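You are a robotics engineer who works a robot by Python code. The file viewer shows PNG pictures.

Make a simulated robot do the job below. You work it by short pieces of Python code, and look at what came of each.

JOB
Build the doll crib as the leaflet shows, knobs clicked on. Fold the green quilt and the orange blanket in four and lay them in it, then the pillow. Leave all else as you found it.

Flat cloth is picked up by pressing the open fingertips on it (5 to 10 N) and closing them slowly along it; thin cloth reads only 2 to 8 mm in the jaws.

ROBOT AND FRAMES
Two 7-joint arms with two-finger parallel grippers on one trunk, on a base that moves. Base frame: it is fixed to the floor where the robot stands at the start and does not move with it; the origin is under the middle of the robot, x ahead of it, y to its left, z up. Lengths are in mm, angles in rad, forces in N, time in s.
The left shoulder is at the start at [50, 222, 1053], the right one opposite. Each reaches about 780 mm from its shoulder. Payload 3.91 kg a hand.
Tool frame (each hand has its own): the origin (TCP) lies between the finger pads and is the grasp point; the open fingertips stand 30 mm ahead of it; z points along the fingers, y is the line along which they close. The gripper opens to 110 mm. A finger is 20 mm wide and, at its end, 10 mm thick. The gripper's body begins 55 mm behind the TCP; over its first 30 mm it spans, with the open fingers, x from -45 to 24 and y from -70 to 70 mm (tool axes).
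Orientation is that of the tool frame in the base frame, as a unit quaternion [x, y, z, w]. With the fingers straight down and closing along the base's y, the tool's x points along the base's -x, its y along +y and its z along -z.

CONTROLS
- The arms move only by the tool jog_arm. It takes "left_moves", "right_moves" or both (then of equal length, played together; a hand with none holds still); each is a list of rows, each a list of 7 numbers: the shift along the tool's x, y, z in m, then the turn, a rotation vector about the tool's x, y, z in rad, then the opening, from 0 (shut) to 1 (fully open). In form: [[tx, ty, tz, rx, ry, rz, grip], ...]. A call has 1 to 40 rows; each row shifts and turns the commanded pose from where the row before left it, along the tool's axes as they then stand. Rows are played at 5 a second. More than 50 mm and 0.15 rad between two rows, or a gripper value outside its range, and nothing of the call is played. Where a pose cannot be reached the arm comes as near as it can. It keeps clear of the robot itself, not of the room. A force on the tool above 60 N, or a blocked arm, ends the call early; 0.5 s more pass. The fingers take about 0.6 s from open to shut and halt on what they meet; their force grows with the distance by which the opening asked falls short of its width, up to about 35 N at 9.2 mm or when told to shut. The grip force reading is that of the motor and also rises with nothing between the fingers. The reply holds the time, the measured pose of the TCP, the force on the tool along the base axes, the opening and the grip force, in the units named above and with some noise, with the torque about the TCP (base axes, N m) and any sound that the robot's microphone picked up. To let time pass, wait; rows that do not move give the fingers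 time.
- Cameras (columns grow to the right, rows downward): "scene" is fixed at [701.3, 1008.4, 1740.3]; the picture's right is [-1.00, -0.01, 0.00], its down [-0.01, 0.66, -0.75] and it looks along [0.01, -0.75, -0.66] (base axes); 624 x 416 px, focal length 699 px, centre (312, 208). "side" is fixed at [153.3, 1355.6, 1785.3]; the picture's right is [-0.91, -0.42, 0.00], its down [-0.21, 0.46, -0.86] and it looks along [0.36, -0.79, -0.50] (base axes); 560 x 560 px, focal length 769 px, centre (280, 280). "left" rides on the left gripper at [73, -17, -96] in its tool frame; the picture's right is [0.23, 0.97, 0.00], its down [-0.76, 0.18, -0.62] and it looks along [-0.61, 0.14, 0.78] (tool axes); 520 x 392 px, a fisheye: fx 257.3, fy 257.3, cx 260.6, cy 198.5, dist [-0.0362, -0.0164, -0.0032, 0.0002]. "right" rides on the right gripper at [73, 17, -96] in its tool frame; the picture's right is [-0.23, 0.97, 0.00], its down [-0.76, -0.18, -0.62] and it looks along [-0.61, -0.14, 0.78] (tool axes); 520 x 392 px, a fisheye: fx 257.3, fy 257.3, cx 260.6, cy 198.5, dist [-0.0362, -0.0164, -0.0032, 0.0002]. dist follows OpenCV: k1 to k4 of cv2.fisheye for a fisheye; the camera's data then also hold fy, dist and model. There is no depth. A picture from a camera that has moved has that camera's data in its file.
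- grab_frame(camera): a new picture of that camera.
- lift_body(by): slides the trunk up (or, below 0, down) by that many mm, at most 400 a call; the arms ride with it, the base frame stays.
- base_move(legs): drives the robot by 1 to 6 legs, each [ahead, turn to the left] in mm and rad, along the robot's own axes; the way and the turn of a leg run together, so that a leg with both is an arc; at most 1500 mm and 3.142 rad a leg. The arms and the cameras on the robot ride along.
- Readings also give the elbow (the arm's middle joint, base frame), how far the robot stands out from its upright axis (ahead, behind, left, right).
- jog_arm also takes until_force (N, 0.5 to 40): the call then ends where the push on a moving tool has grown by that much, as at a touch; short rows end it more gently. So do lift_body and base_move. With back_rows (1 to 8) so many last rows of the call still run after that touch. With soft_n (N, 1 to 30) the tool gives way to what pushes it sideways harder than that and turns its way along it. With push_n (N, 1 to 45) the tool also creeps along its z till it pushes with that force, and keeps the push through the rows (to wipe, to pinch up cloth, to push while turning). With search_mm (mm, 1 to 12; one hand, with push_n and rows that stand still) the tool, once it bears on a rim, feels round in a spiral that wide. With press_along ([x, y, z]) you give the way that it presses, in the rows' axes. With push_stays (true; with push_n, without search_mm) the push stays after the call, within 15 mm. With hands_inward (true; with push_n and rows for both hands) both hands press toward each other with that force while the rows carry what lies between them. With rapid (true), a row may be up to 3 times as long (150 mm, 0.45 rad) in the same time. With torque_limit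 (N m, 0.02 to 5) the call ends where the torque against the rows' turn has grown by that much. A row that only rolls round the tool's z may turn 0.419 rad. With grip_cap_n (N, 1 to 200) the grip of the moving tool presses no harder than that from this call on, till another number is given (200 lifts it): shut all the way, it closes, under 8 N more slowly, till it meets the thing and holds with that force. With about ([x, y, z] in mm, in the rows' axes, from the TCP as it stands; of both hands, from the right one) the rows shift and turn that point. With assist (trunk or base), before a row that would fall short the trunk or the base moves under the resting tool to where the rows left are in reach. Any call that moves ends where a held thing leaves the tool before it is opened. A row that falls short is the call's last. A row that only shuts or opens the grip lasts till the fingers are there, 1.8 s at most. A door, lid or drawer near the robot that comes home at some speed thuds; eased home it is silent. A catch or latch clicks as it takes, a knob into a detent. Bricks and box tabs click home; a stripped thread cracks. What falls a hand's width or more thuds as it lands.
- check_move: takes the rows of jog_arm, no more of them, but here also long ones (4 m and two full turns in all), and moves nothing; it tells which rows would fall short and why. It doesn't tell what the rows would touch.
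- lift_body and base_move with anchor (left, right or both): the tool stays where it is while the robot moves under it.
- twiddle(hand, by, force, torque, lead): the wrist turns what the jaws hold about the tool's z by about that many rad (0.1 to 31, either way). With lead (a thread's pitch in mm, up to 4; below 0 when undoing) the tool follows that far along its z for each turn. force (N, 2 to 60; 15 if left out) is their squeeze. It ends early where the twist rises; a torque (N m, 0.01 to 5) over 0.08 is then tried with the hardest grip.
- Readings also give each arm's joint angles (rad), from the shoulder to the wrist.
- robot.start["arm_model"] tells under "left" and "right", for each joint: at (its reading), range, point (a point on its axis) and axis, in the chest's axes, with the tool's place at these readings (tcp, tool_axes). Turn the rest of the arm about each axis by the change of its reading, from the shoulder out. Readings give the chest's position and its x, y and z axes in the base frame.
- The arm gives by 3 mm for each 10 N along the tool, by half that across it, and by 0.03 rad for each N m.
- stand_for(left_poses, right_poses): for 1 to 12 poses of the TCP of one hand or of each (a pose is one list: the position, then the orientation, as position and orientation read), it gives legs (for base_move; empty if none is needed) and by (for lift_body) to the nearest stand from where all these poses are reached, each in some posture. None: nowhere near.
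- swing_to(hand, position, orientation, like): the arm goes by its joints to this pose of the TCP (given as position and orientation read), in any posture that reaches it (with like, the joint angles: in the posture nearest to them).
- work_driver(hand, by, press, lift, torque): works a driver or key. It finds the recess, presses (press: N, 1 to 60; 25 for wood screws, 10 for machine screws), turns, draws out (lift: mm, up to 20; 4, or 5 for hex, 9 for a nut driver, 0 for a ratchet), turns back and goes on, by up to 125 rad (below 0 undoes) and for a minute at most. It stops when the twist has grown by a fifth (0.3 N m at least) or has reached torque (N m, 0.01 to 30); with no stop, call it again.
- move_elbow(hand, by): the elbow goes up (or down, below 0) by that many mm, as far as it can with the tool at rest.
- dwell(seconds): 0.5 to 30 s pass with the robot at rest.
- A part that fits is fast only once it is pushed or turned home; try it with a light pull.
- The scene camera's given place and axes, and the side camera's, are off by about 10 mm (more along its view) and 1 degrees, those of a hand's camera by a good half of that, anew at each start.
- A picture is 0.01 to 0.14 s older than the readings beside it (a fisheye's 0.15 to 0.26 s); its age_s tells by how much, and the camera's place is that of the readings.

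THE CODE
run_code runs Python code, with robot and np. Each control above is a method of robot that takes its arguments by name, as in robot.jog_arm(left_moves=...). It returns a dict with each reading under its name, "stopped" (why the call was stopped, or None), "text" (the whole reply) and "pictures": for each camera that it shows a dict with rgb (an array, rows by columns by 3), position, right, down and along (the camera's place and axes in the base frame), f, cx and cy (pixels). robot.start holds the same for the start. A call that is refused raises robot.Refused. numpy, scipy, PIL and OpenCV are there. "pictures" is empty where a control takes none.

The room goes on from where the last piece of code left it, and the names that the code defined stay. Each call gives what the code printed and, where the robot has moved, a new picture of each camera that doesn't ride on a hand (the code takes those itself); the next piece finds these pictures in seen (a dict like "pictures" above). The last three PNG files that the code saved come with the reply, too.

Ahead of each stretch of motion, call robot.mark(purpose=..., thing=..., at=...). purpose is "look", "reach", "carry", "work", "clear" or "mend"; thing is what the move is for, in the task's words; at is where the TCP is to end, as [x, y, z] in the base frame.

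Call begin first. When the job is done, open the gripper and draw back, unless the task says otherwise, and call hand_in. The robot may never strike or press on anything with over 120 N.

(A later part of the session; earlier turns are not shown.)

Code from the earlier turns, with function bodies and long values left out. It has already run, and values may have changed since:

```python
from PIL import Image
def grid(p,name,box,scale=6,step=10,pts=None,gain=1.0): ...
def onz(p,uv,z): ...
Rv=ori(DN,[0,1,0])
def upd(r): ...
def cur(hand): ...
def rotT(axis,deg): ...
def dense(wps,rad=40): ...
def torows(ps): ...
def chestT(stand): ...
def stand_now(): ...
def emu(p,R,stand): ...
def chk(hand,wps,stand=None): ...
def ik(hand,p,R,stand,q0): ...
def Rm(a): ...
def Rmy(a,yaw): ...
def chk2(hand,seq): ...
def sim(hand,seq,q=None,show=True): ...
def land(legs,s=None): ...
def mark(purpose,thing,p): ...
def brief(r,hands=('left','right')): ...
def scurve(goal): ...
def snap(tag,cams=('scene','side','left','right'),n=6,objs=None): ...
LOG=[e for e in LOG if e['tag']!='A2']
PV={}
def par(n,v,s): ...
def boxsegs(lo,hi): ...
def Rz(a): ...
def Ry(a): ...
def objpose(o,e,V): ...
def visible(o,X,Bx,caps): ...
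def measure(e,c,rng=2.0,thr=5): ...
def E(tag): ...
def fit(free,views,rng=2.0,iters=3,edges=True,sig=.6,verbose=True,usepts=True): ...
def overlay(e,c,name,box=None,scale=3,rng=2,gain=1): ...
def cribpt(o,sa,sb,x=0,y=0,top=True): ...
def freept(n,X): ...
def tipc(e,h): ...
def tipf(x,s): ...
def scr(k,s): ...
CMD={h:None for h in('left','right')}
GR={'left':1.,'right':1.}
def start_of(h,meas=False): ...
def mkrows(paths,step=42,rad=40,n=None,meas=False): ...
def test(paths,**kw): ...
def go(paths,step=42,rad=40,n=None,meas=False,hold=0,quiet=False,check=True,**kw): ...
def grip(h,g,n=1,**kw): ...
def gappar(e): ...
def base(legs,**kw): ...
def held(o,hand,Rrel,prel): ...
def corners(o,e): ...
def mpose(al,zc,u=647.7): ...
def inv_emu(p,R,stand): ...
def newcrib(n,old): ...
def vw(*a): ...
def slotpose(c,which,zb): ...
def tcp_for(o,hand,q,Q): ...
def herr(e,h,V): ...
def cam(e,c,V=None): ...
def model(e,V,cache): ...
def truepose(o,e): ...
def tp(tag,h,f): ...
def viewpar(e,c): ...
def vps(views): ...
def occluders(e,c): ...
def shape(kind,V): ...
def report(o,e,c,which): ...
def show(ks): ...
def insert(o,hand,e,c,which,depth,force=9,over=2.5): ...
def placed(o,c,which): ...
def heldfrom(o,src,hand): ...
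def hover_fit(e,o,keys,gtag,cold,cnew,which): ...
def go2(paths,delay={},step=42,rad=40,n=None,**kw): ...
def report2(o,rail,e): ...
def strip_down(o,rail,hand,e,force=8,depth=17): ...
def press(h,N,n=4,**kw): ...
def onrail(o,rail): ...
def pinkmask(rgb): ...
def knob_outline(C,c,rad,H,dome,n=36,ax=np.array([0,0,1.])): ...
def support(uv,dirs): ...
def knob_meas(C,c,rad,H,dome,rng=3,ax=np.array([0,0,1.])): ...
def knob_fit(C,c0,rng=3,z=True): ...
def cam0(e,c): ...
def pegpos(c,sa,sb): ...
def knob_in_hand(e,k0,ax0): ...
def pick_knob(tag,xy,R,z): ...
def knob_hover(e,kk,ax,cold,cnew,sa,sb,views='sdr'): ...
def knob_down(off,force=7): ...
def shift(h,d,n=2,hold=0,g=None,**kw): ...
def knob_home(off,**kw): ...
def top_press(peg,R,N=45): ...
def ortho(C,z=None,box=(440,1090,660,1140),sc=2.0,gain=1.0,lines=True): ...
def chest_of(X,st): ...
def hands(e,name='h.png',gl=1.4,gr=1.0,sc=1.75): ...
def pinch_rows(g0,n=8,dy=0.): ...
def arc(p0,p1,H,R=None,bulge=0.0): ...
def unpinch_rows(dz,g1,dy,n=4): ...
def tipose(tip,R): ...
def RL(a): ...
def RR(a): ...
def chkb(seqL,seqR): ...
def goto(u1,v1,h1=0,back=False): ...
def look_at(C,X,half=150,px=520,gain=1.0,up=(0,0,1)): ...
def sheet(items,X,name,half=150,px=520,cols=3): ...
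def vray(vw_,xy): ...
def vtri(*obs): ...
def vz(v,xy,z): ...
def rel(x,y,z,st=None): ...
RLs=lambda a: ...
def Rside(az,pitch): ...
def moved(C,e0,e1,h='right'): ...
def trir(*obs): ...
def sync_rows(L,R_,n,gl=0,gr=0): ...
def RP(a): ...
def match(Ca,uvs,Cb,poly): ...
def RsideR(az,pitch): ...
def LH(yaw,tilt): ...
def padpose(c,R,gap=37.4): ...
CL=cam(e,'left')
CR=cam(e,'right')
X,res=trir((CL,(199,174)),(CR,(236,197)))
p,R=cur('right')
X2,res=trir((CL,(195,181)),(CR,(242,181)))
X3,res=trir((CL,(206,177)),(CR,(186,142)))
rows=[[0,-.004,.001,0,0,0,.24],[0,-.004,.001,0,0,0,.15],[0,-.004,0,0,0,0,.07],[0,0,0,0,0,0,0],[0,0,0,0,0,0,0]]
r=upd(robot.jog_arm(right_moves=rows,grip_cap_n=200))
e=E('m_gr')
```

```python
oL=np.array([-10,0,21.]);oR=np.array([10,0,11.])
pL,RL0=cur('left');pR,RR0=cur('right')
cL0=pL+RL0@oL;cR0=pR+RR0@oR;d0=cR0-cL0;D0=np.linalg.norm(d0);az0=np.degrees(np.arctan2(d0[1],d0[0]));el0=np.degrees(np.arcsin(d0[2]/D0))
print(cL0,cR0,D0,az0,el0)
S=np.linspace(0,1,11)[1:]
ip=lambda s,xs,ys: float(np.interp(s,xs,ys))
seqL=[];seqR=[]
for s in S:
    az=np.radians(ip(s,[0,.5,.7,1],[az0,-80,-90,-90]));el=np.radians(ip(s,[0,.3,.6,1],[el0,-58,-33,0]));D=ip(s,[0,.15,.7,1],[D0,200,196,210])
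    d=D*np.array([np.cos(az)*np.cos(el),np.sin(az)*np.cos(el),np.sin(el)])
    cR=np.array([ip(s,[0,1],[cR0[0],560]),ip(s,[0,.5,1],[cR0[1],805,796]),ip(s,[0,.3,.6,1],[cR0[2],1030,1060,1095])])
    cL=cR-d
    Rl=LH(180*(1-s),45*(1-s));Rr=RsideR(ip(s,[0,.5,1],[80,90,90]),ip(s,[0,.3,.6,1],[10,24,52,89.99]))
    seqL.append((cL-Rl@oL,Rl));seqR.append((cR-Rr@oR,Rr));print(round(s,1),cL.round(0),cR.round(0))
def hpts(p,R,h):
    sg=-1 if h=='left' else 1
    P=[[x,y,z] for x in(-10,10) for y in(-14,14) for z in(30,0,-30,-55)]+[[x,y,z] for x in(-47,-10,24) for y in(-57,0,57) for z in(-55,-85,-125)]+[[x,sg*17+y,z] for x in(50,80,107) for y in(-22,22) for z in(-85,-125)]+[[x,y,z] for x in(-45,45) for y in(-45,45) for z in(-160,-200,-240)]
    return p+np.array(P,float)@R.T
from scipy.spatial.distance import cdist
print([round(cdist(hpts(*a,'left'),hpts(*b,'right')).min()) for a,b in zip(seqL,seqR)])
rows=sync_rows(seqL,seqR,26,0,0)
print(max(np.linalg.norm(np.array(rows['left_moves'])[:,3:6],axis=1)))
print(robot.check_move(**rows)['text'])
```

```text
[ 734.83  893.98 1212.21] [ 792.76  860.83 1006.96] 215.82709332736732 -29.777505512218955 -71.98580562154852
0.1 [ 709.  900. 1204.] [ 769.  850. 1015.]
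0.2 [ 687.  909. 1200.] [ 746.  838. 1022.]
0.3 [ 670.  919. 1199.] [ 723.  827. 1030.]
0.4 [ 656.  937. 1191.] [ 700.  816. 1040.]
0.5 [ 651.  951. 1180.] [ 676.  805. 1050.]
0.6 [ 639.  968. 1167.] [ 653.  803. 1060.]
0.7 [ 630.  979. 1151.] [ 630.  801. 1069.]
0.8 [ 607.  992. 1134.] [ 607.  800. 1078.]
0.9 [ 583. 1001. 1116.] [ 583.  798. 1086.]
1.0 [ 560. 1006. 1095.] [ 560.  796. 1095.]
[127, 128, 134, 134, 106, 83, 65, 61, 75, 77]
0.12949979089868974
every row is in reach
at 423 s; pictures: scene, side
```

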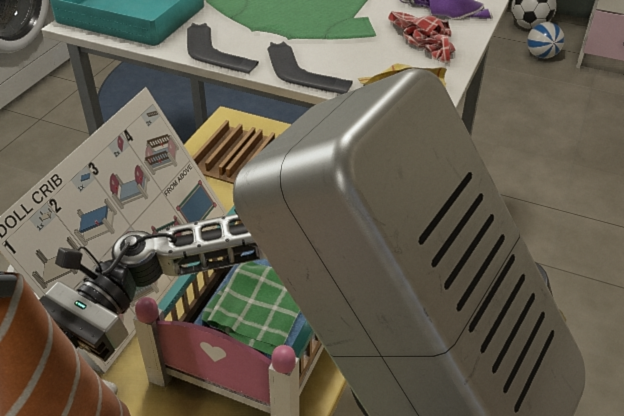

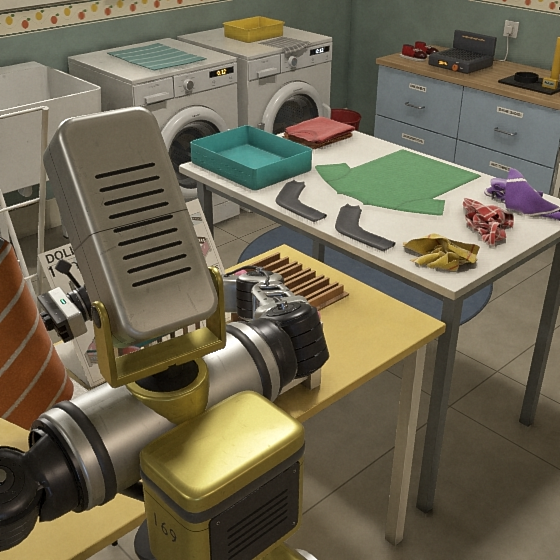

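```python
mark('mend','orange blanket',seqL[-1][0])
r=upd(robot.jog_arm(**rows));CMD['left']=CMD['right']=None;brief(r)
r=upd(robot.dwell(seconds=1.5))
snap('m_two');e=E('m_two');hands(e,'h.png')
```

```text
t 429.1 stopped: None
  left [ 560.7 1016.6 1116.2] z [0.009, 0.006, -1.0] x [0.002, 1.0, 0.006] F [0.5 0.5 2.3] M [0.05 0.07 0.07] gap 1.7 34.9 q [2.077, 0.712, -1.606, 2.075, 2.042, -1.648, -0.19]
  right [ 559.5  785.2 1106.1] z [-0.001, -0.002, -1.0] x [-0.002, 1.0, -0.002] F [ 0.8 -1.  -0.6] M [ 0.21  0.18 -0.12] gap 1.9 27.6 q [2.194, 0.639, -1.772, 2.059, -1.045, 1.511, -0.23]
  > left joints allow a turn about the tool's z of: [2.967, -3.665]
  > right joints allow a turn about the tool's z of: [3.84, -2.967]
at 431 s; pictures: scene, side, h.png
```

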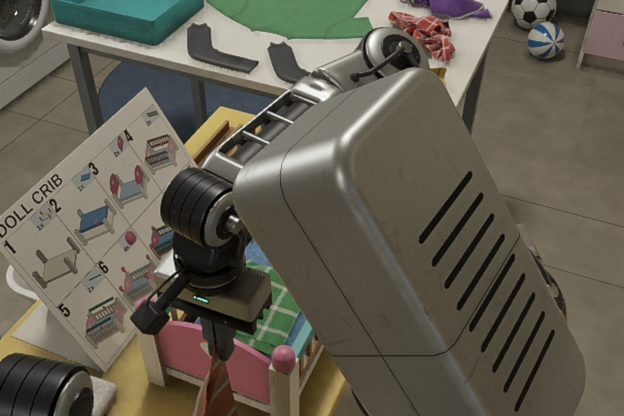

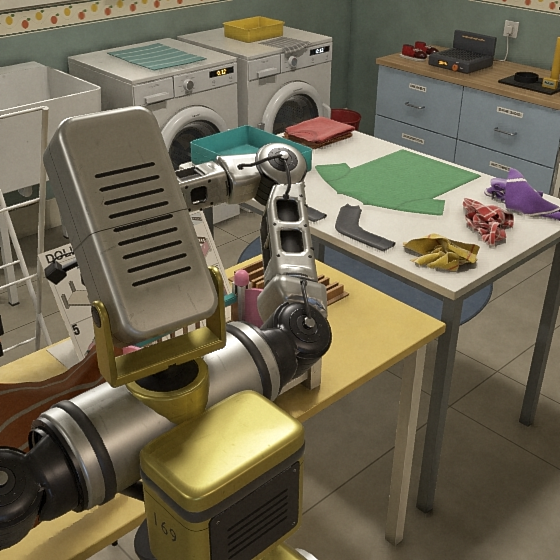

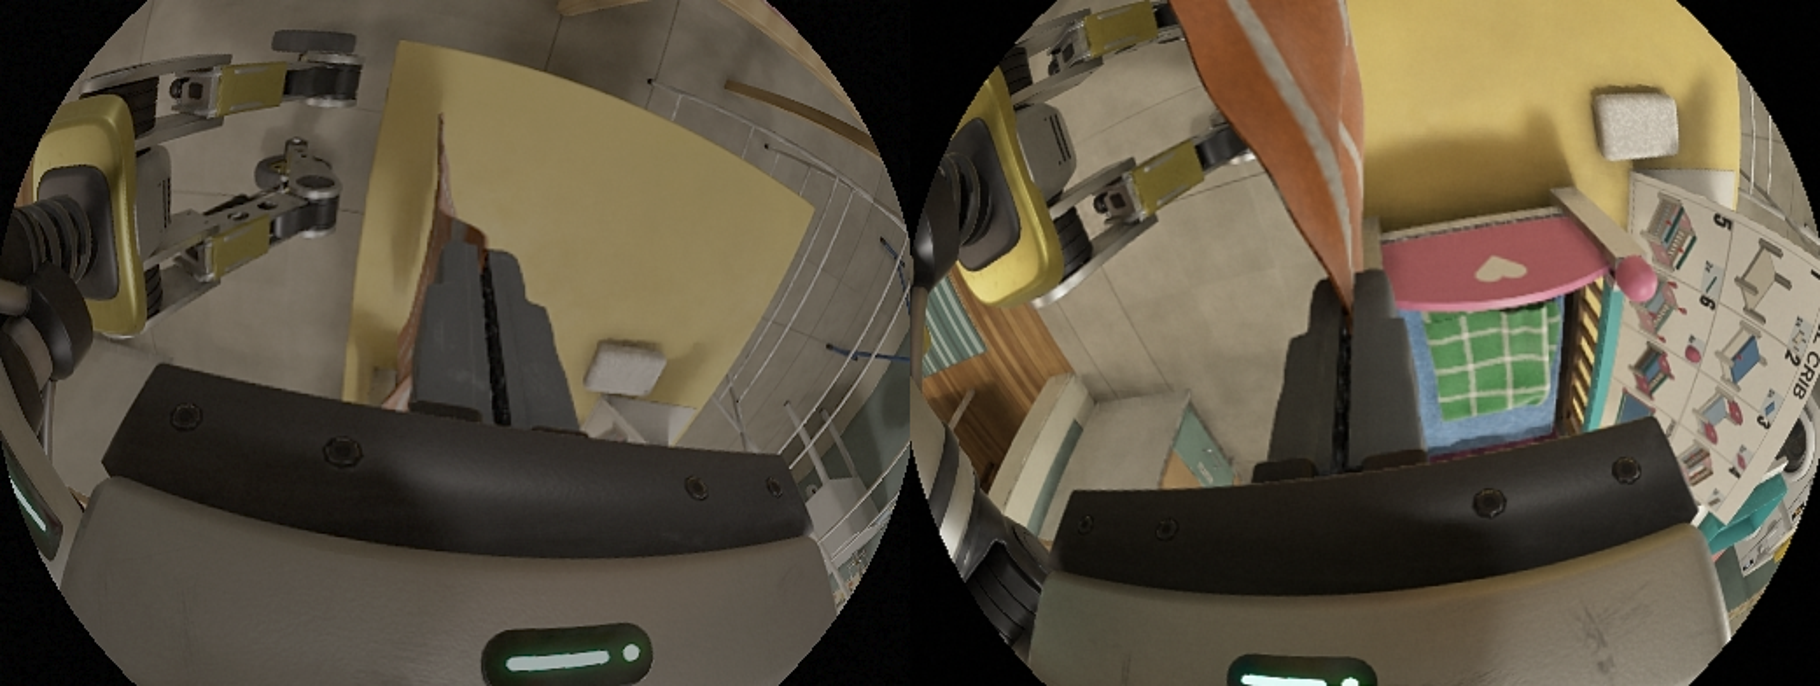

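```python
for i,x in enumerate(LOG):
    if i>len(LOG)-62: print(i,x['tag'],x['gl'],x['gr'],x['left'][0].round(0),x['right'][0].round(0),list(x['pics']))
```

```text
37 ctx3_0 50.2 48.7 [ 538.  880. 1000.] [649. -14. 835.] ['scene', 'side', 'left', 'right']
38 predrive 50.2 31.7 [ 538.  880. 1100.] [ 664.  325. 1021.] ['scene', 'side', 'left', 'right']
39 S1 50.2 31.7 [ 680. 1228. 1100.] [ 611.  664. 1021.] ['scene', 'side', 'left', 'right']
40 kC_over 50.2 31.7 [ 771. 1032.  990.] [757. 672. 966.] ['scene', 'side', 'left', 'right']
41 q1_pre 35.3 34.3 [ 752. 1039.  879.] [752. 761. 875.] ['scene', 'side', 'left', 'right']
42 q1_touch 35.3 34.3 [ 747. 1041.  792.] [751. 759. 791.] ['scene', 'side', 'left', 'right']
43 q1_pinch 2.4 2.9 [ 734. 1041.  792.] [739. 759. 792.] ['scene', 'side', 'left', 'right']
44 q1_over 2.4 2.4 [ 549. 1040.  802.] [551. 759. 801.] ['scene', 'side', 'left', 'right']
45 q1_open 36.2 36.2 [ 504. 1040.  802.] [506. 758. 800.] ['scene', 'side', 'left', 'right']
46 q1_w0 36.2 36.2 [ 527. 1040.  796.] [529. 758. 796.] ['scene', 'side', 'left', 'right']
47 q1_w1 36.2 36.2 [ 513. 1040.  795.] [514. 757. 795.] ['scene', 'side', 'left', 'right']
48 q1_h0 43.2 43.2 [ 590. 1038.  792.] [591. 760. 792.] ['scene', 'side', 'left', 'right']
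49 q1_h1 2.4 3.1 [ 573. 1037.  792.] [575. 761. 792.] ['scene', 'side', 'left', 'right']
50 q1_h2 2.4 3.1 [ 569. 1038.  892.] [569. 760. 891.] ['scene', 'side', 'left', 'right']
51 q1_h3 2.4 3.1 [ 666. 1040.  796.] [667. 762. 795.] ['scene', 'side', 'left', 'right']
52 q1_h4 45.1 45.4 [ 686. 1040.  794.] [687. 761. 793.] ['scene', 'side', 'left', 'right']
53 q2_pre 44.9 45.4 [716. 965. 879.] [589. 835. 879.] ['scene', 'side', 'left', 'right']
54 q2_touch 44.6 45.4 [698. 898. 793.] [595. 900. 793.] ['scene', 'side', 'left', 'right']
55 q2_pinch 2.4 6.5 [698. 898. 793.] [596. 901. 793.] ['scene', 'side', 'left', 'right']
56 q2_up 2.4 4.1 [ 699.  899. 1150.] [ 599.  900. 1148.] ['scene', 'side', 'left', 'right']
57 q2_S2 2.4 3.4 [ 702.  556. 1149.] [ 602.  556. 1148.] ['scene', 'side', 'left', 'right']
58 q2_low 2.4 3.4 [ 698.  638. 1022.] [ 596.  637. 1022.] ['scene', 'side', 'left', 'right']
59 q2_mid 2.4 3.4 [698. 545. 962.] [595. 546. 961.] ['scene', 'side', 'left', 'right']
60 q2_down 2.4 3.4 [698. 467. 874.] [596. 467. 874.] ['scene', 'side', 'left', 'right']
61 q2_open 30.5 30.5 [697. 440. 890.] [596. 441. 890.] ['scene', 'side', 'left', 'right']
62 q2_done 33.4 33.4 [ 701.  521. 1002.] [ 594.  438. 1003.] ['scene', 'side', 'left', 'right']
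63 b_S3 49.4 33.4 [ 267. 1410. 1030.] [ 849.  847. 1009.] ['scene', 'side', 'left', 'right']
64 b_pre 49.4 33.4 [ 268. 1410. 1030.] [934. 824. 862.] ['scene', 'side', 'left', 'right']
65 b_touch 49.4 30.5 [ 267. 1410. 1030.] [936. 814. 792.] ['right']
66 b_pinch 49.4 2.4 [ 267. 1411. 1030.] [942. 812. 792.] ['right']
67 b_up 49.4 2.4 [ 268. 1410. 1030.] [ 719.  891. 1203.] ['scene', 'side', 'left', 'right']
68 b_hang 49.4 2.4 [ 627. 1221. 1030.] [ 720.  888. 1203.] ['scene', 'side', 'left', 'right']
69 b_show 43.4 2.4 [ 657. 1004. 1063.] [ 705.  880. 1200.] ['scene', 'side', 'left', 'right']
70 b_near 37.4 2.4 [ 775.  931. 1005.] [ 705.  880. 1200.] ['scene', 'side', 'left', 'right']
71 b_near2 37.4 2.4 [ 775.  931. 1005.] [ 705.  880. 1200.] ['scene', 'side', 'left', 'right']
72 b_in 30.5 2.4 [760. 889. 990.] [ 705.  880. 1200.] ['scene', 'side', 'left', 'right']
73 b_in2 30.5 2.4 [760. 889. 990.] [ 705.  880. 1200.] ['scene', 'side', 'left', 'right']
74 b_in3 17.3 2.4 [769. 885. 989.] [ 705.  880. 1200.] ['scene', 'side', 'left', 'right']
75 b_grip2 1.9 2.4 [768. 882. 988.] [ 705.  880. 1200.] ['scene', 'side', 'left', 'right']
76 b_open 1.9 2.4 [ 560.  990. 1100.] [ 559.  800. 1098.] ['scene', 'side', 'left', 'right']
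77 b_open2 1.9 2.4 [ 561. 1005. 1097.] [ 560.  800. 1098.] ['scene', 'side', 'left', 'right']
78 b_half 1.9 2.4 [ 728. 1007.  941.] [728. 800. 923.] ['scene', 'side', 'left', 'right']
79 b_fold 1.9 2.4 [ 587. 1017.  801.] [611. 797. 796.] ['scene', 'side', 'left', 'right']
80 b_rel 33.8 33.8 [ 557. 1017.  797.] [595. 797. 793.] ['scene', 'side', 'left', 'right']
81 b2_pre 45.8 45.8 [710. 965. 874.] [574. 845. 874.] ['scene', 'side', 'left', 'right']
82 b2_pinch 2.2 9.1 [692. 903. 793.] [582. 906. 793.] ['scene', 'side', 'left', 'right']
83 b2_up 1.9 8.9 [ 691.  904. 1115.] [ 583.  905. 1114.] ['scene', 'side', 'left', 'right']
84 m_show 31.0 8.4 [ 704. 1045. 1067.] [ 690.  850. 1165.] ['scene', 'side', 'left', 'right']
85 m_near 19.9 8.4 [ 670.  933. 1066.] [ 690.  850. 1165.] ['scene', 'side', 'left', 'right']
86 m_in 13.9 8.4 [ 674.  902. 1056.] [ 690.  850. 1165.] ['scene', 'side', 'left', 'right']
87 m_grip2 1.7 8.4 [ 674.  897. 1055.] [ 690.  850. 1165.] ['scene', 'side', 'left', 'right']
88 m_lvl 1.7 8.4 [ 684.  958. 1125.] [ 690.  850. 1165.] ['scene', 'side', 'left', 'right']
89 m_show2 1.7 27.6 [ 690.  900. 1238.] [ 668.  764. 1025.] ['scene', 'side', 'left', 'right']
90 m_show3 1.7 27.6 [ 690.  901. 1238.] [ 668.  764. 1025.] ['scene', 'side', 'left', 'right']
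91 m_show4 1.7 27.6 [ 735.  902. 1234.] [ 655.  766. 1050.] ['scene', 'side', 'left', 'right']
92 m_show5 1.7 37.4 [ 735.  902. 1234.] [ 796.  788. 1009.] ['scene', 'side', 'left', 'right']
93 m_show6 1.7 37.4 [ 735.  902. 1234.] [ 796.  788. 1009.] ['left', 'right']
94 m_in1 1.7 37.4 [ 735.  902. 1234.] [ 801.  827. 1001.] ['left', 'right']
95 m_in2 1.7 37.4 [ 735.  902. 1234.] [ 802.  845. 1000.] ['left', 'right']
96 m_gr 1.7 1.9 [ 735.  902. 1234.] [791. 848. 999.] ['left', 'right']
97 m_two 1.7 1.9 [ 561. 1017. 1116.] [ 560.  785. 1106.] ['scene', 'side', 'left', 'right']
at 431 s; pictures: none, as the robot has not moved
```

```python
def sheet(tags,name,box=(140,40,400,260),sc=1.75):
    rows_=[]
    for c,g in(('left',1.5),('right',1.1)):
        rows_.append(np.concatenate([np.clip(255*(E(t)['pics'][c]['rgb'][box[1]:box[3],box[0]:box[2]]/255.)**(1/g),0,255).astype(np.uint8) for t in tags],1))
    a=np.concatenate(rows_,0);Image.fromarray(a).resize((int(a.shape[1]*sc),int(a.shape[0]*sc)),Image.BICUBIC).save(name)
sheet(['q2_touch','q2_pinch','q2_up'],'a.png',box=(110,20,410,260),sc=2)
sheet(['b2_pre','b2_pinch','b2_up'],'b.png',box=(110,20,410,260),sc=2)
```

```text
at 431 s; pictures: a.png, b.png
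```

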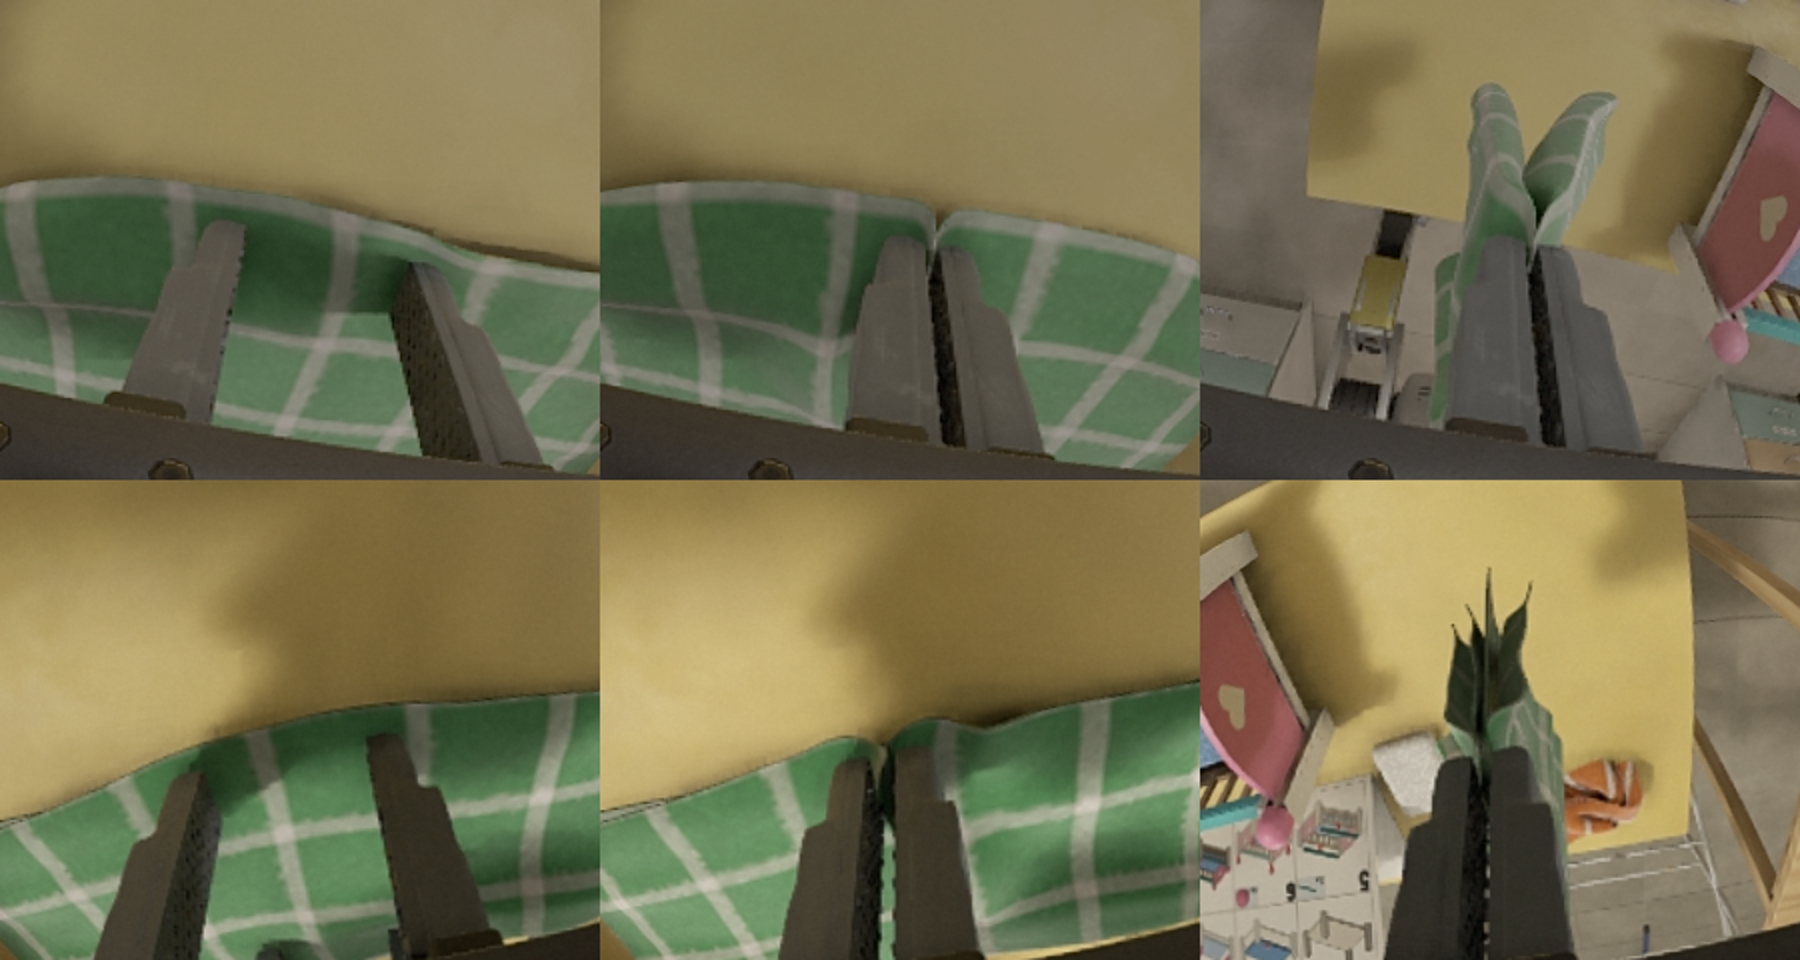

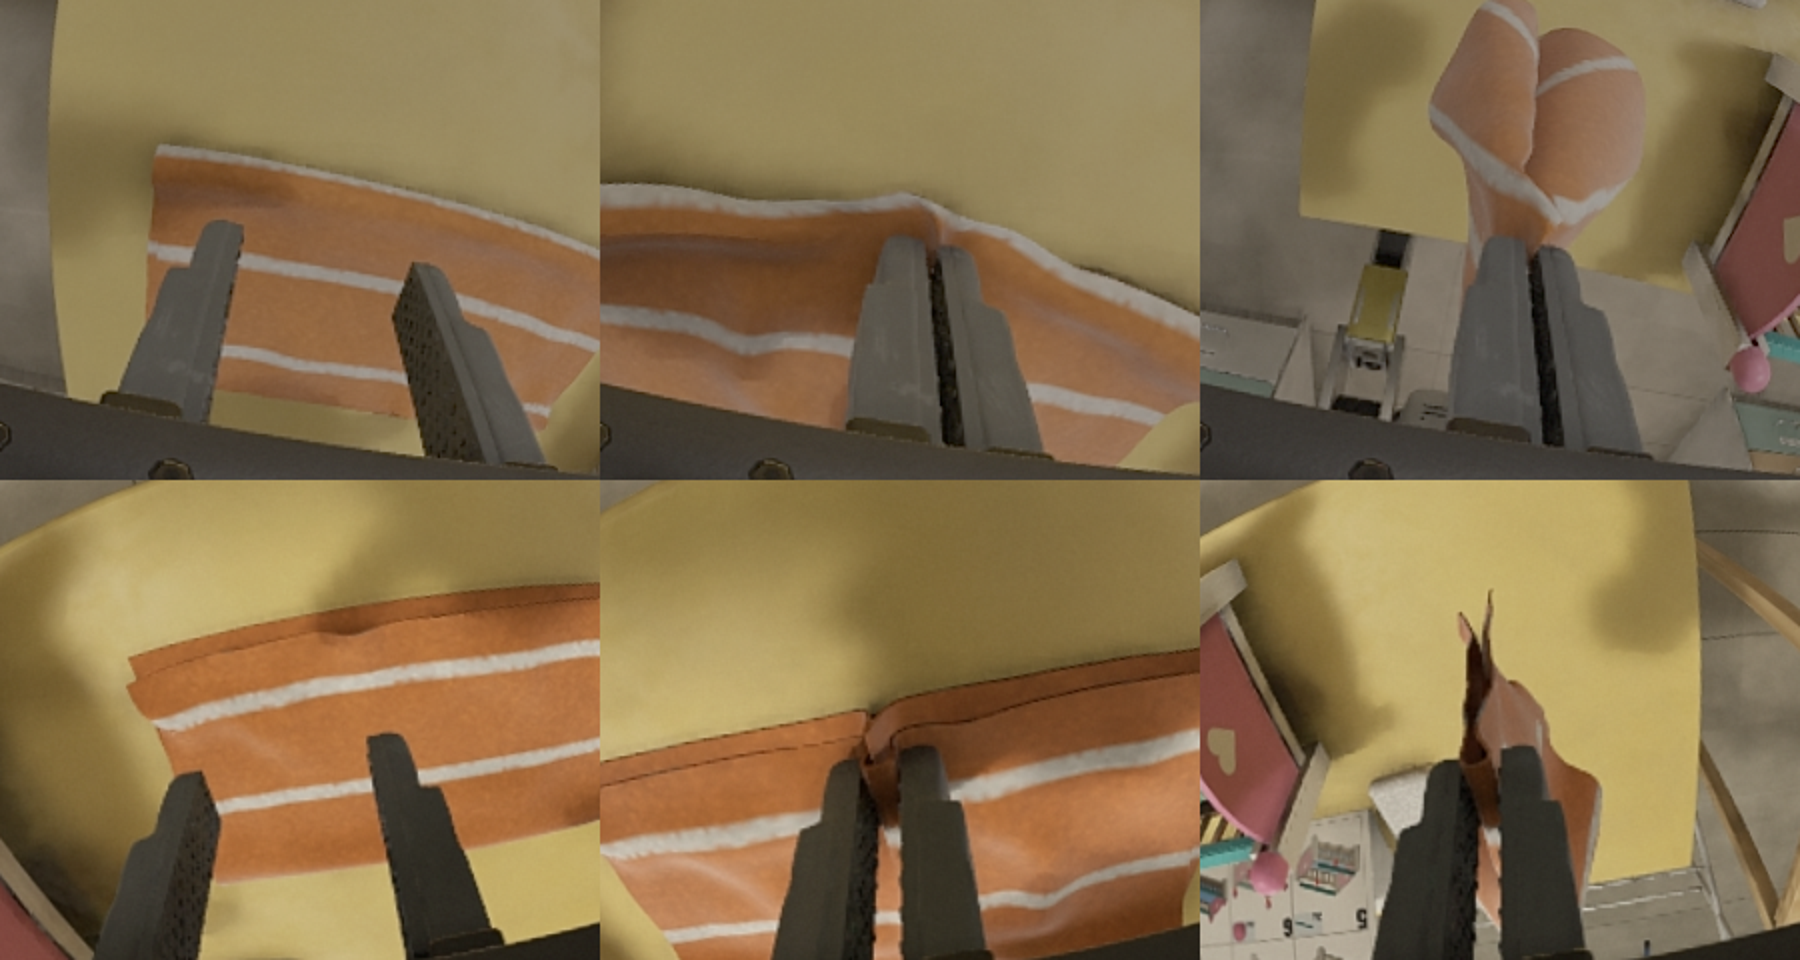

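```python
W=[(540,297),(542,285),(602,266),(650,226),(728,150)]
PL=[((u,1020,791+h+10),Rv,0) for u,h in W];PR=[((u,781,791+h),Rv,0) for u,h in W]
mark('work','orange blanket, first fold',PL[-1][0])
r=go({'left':PL,'right':PR},step=24,rad=12,hold=3)
snap('m_half');e=E('m_half');hands(e,'h.png')
CL=cam(e,'left');CR=cam(e,'right')
```

```text
t 434.2 stopped: None
  left [ 727.5 1019.6  950.1] z [0.001, 0.002, -1.0] x [0.0, 1.0, 0.002] F [0.3 1.9 3. ] M [-0.34  0.07  0.16] gap 1.7 34.5 q [1.705, 0.499, -1.836, 1.477, 1.709, -1.386, -0.611]
  right [728.3 780.9 941.2] z [0.006, 0.001, -1.0] x [0.0, 1.0, 0.001] F [ 0.1 -0.4  0.3] M [-0.02  0.11  0.07] gap 1.9 27.8 q [1.773, 0.414, -1.974, 1.44, -1.339, 1.279, -0.627]
  > left joints allow a turn about the tool's z of: [2.269, -3.665]
  > right joints allow a turn about the tool's z of: [3.84, -2.269]
at 434 s; pictures: scene, side, h.png
```

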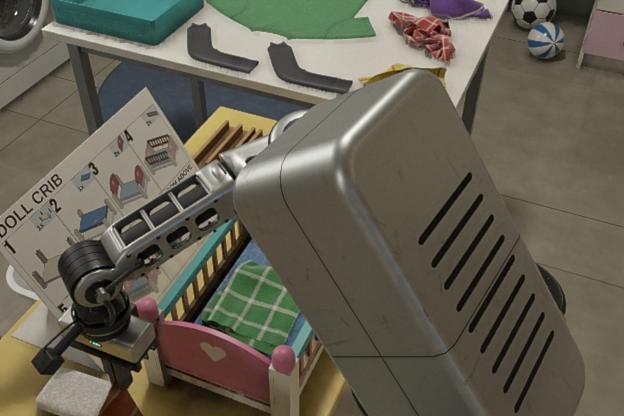

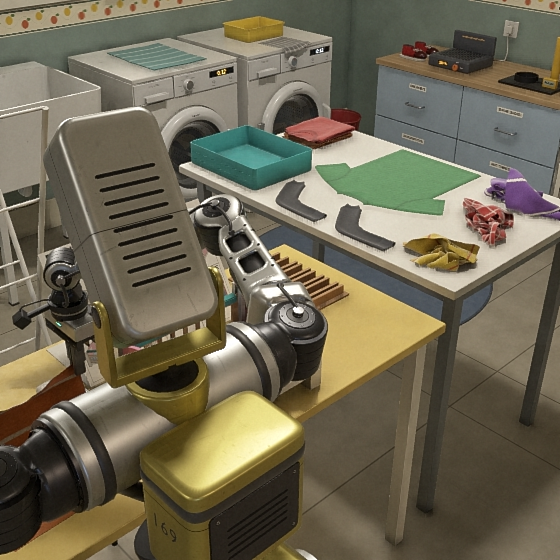

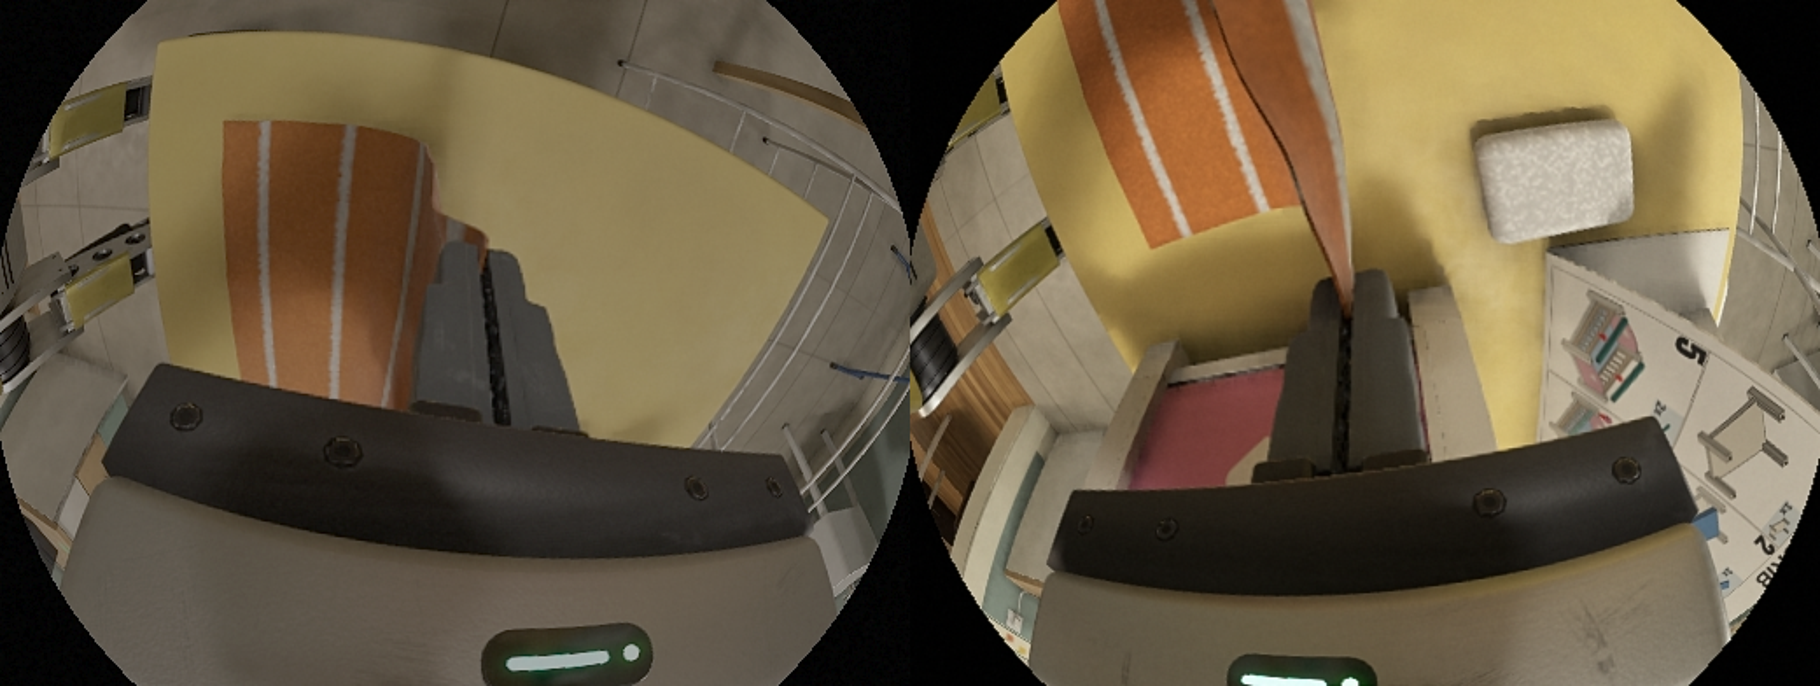

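```python
zt=PV['zt']+1;print(zt)
box=(480,800,730,1070)
Image.fromarray(np.concatenate([ortho(CL,box=box,sc=2.5,gain=1.4),ortho(CR,box=box,sc=2.5)],1)).save('a.png')
print(onz(CL,(223/1.75,122/1.75),zt),onz(CR,((1150-910)/1.75,249/1.75),zt))
e1=E('b_half');e2=E('b2_pre');e3=E('b_fold')
Image.fromarray(np.concatenate([ortho(cam(e1,'left'),box=box,sc=1.7,gain=1.4),ortho(cam(e1,'right'),box=box,sc=1.7),ortho(cam(e2,'right'),box=box,sc=1.7)],1)).save('b.png')
sheet(['b_half','b_fold','b_rel'],'c.png',box=(110,20,410,260),sc=2)
```

```text
759.000058298706
[ 557.8  1022.27  759.  ] [566.75 766.94 759.  ]
at 434 s; pictures: a.png, b.png, c.png
```

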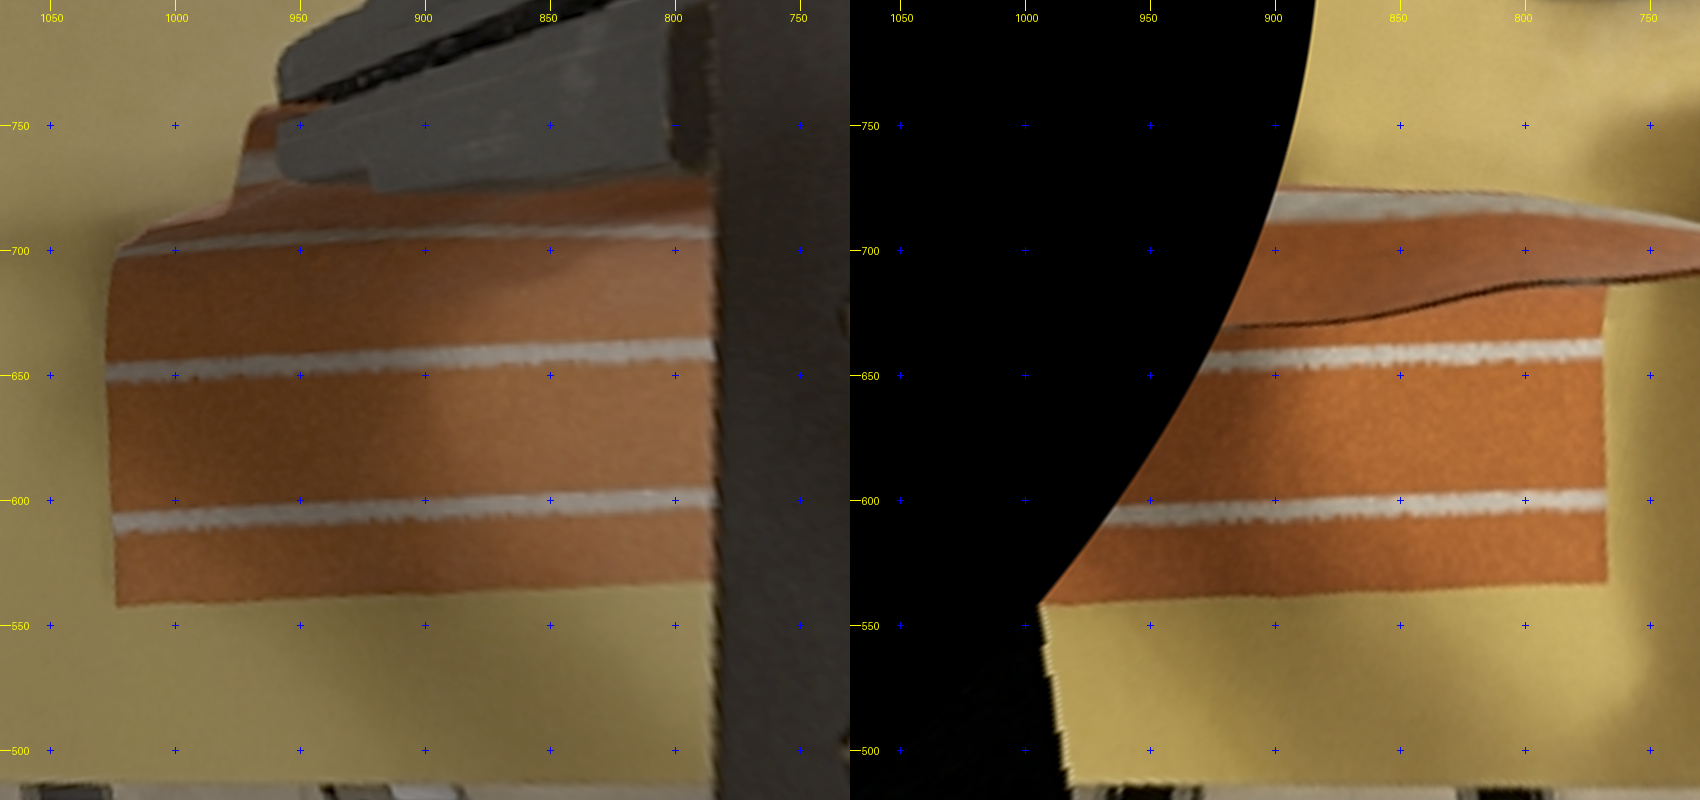

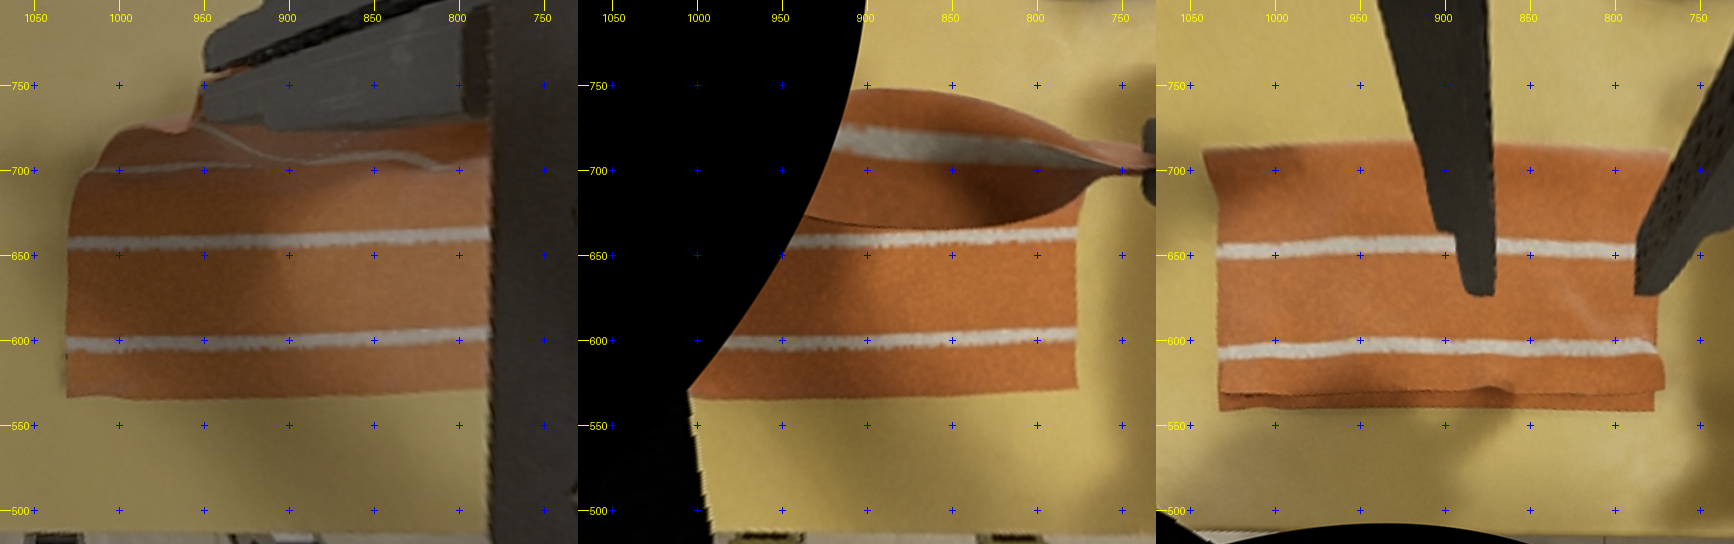

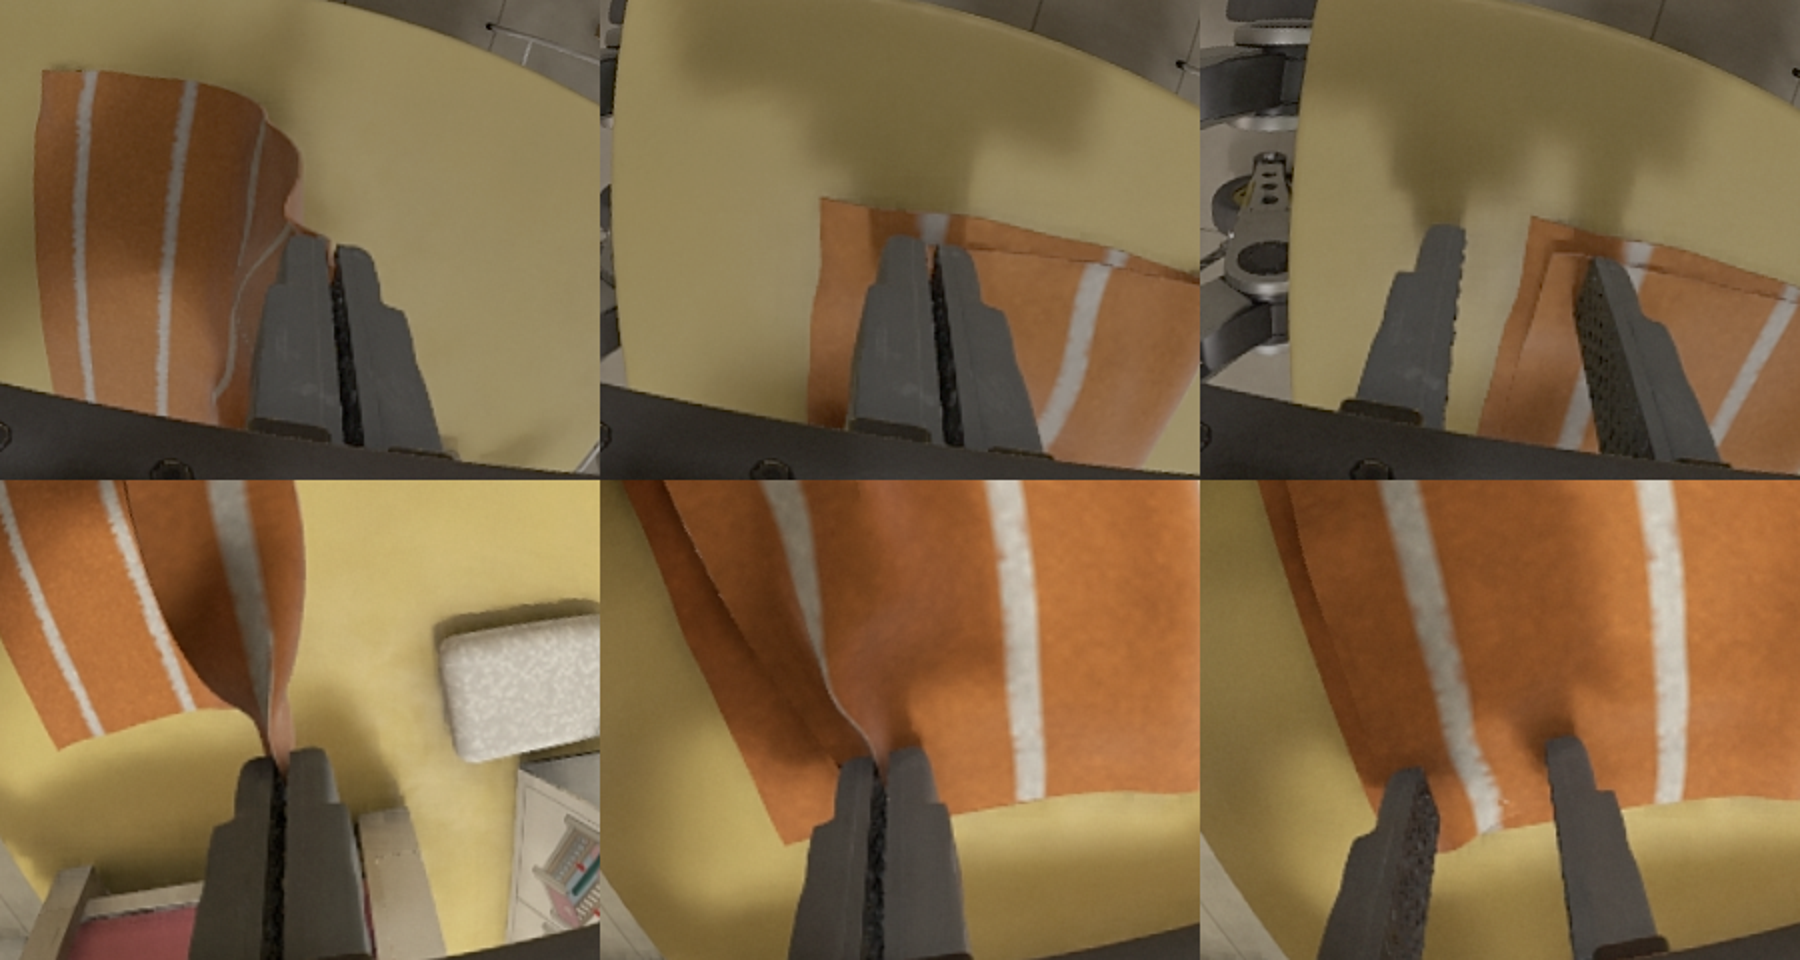

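```python
PR=[((u,v,791+h),Rv,0) for u,v,h in[(716,779,134),(690,777,112),(648,774,72),(606,772,25),(590,771,7.5)]]
PL=[((u,v,791+h),Rv,0) for u,v,h in[(714,1018,143),(684,1016,119),(637,1014,76),(590,1012,26),(571,1011,7.5)]]
mark('work','orange blanket, first fold',PL[-1][0])
r=go({'left':PL,'right':PR},step=20,rad=12,hold=2)
snap('m_fold',cams=('left','right'));e=E('m_fold');hands(e,'h.png')
CL=cam(e,'left');CR=cam(e,'right');box=(500,760,730,1070)
Image.fromarray(np.concatenate([ortho(CL,box=box,sc=2.6,gain=1.4),ortho(CR,box=box,sc=2.6)],1)).save('a.png')
```

```text
t 437.4 stopped: None
  left [ 570.4 1010.3  798.4] z [0.002, 0.003, -1.0] x [0.0, 1.0, 0.003] F [-0.6  0.6  3. ] M [ 0.07 -0.19  0.25] gap 1.7 34.8 q [1.445, 0.586, -2.049, 1.977, 1.23, -1.126, -0.066]
  right [591.1 771.3 798.4] z [0.005, 0.004, -1.0] x [0.0, 1.0, 0.004] F [-0.8  0.   0. ] M [ 0.14 -0.03  0.19] gap 1.9 28.3 q [1.585, 0.51, -2.204, 1.901, -1.792, 0.974, -0.126]
  > left joints allow a turn about the tool's z of: [2.967, -3.84]
  > right joints allow a turn about the tool's z of: [3.316, -2.793]
at 437 s; pictures: scene, side, h.png, a.png
```

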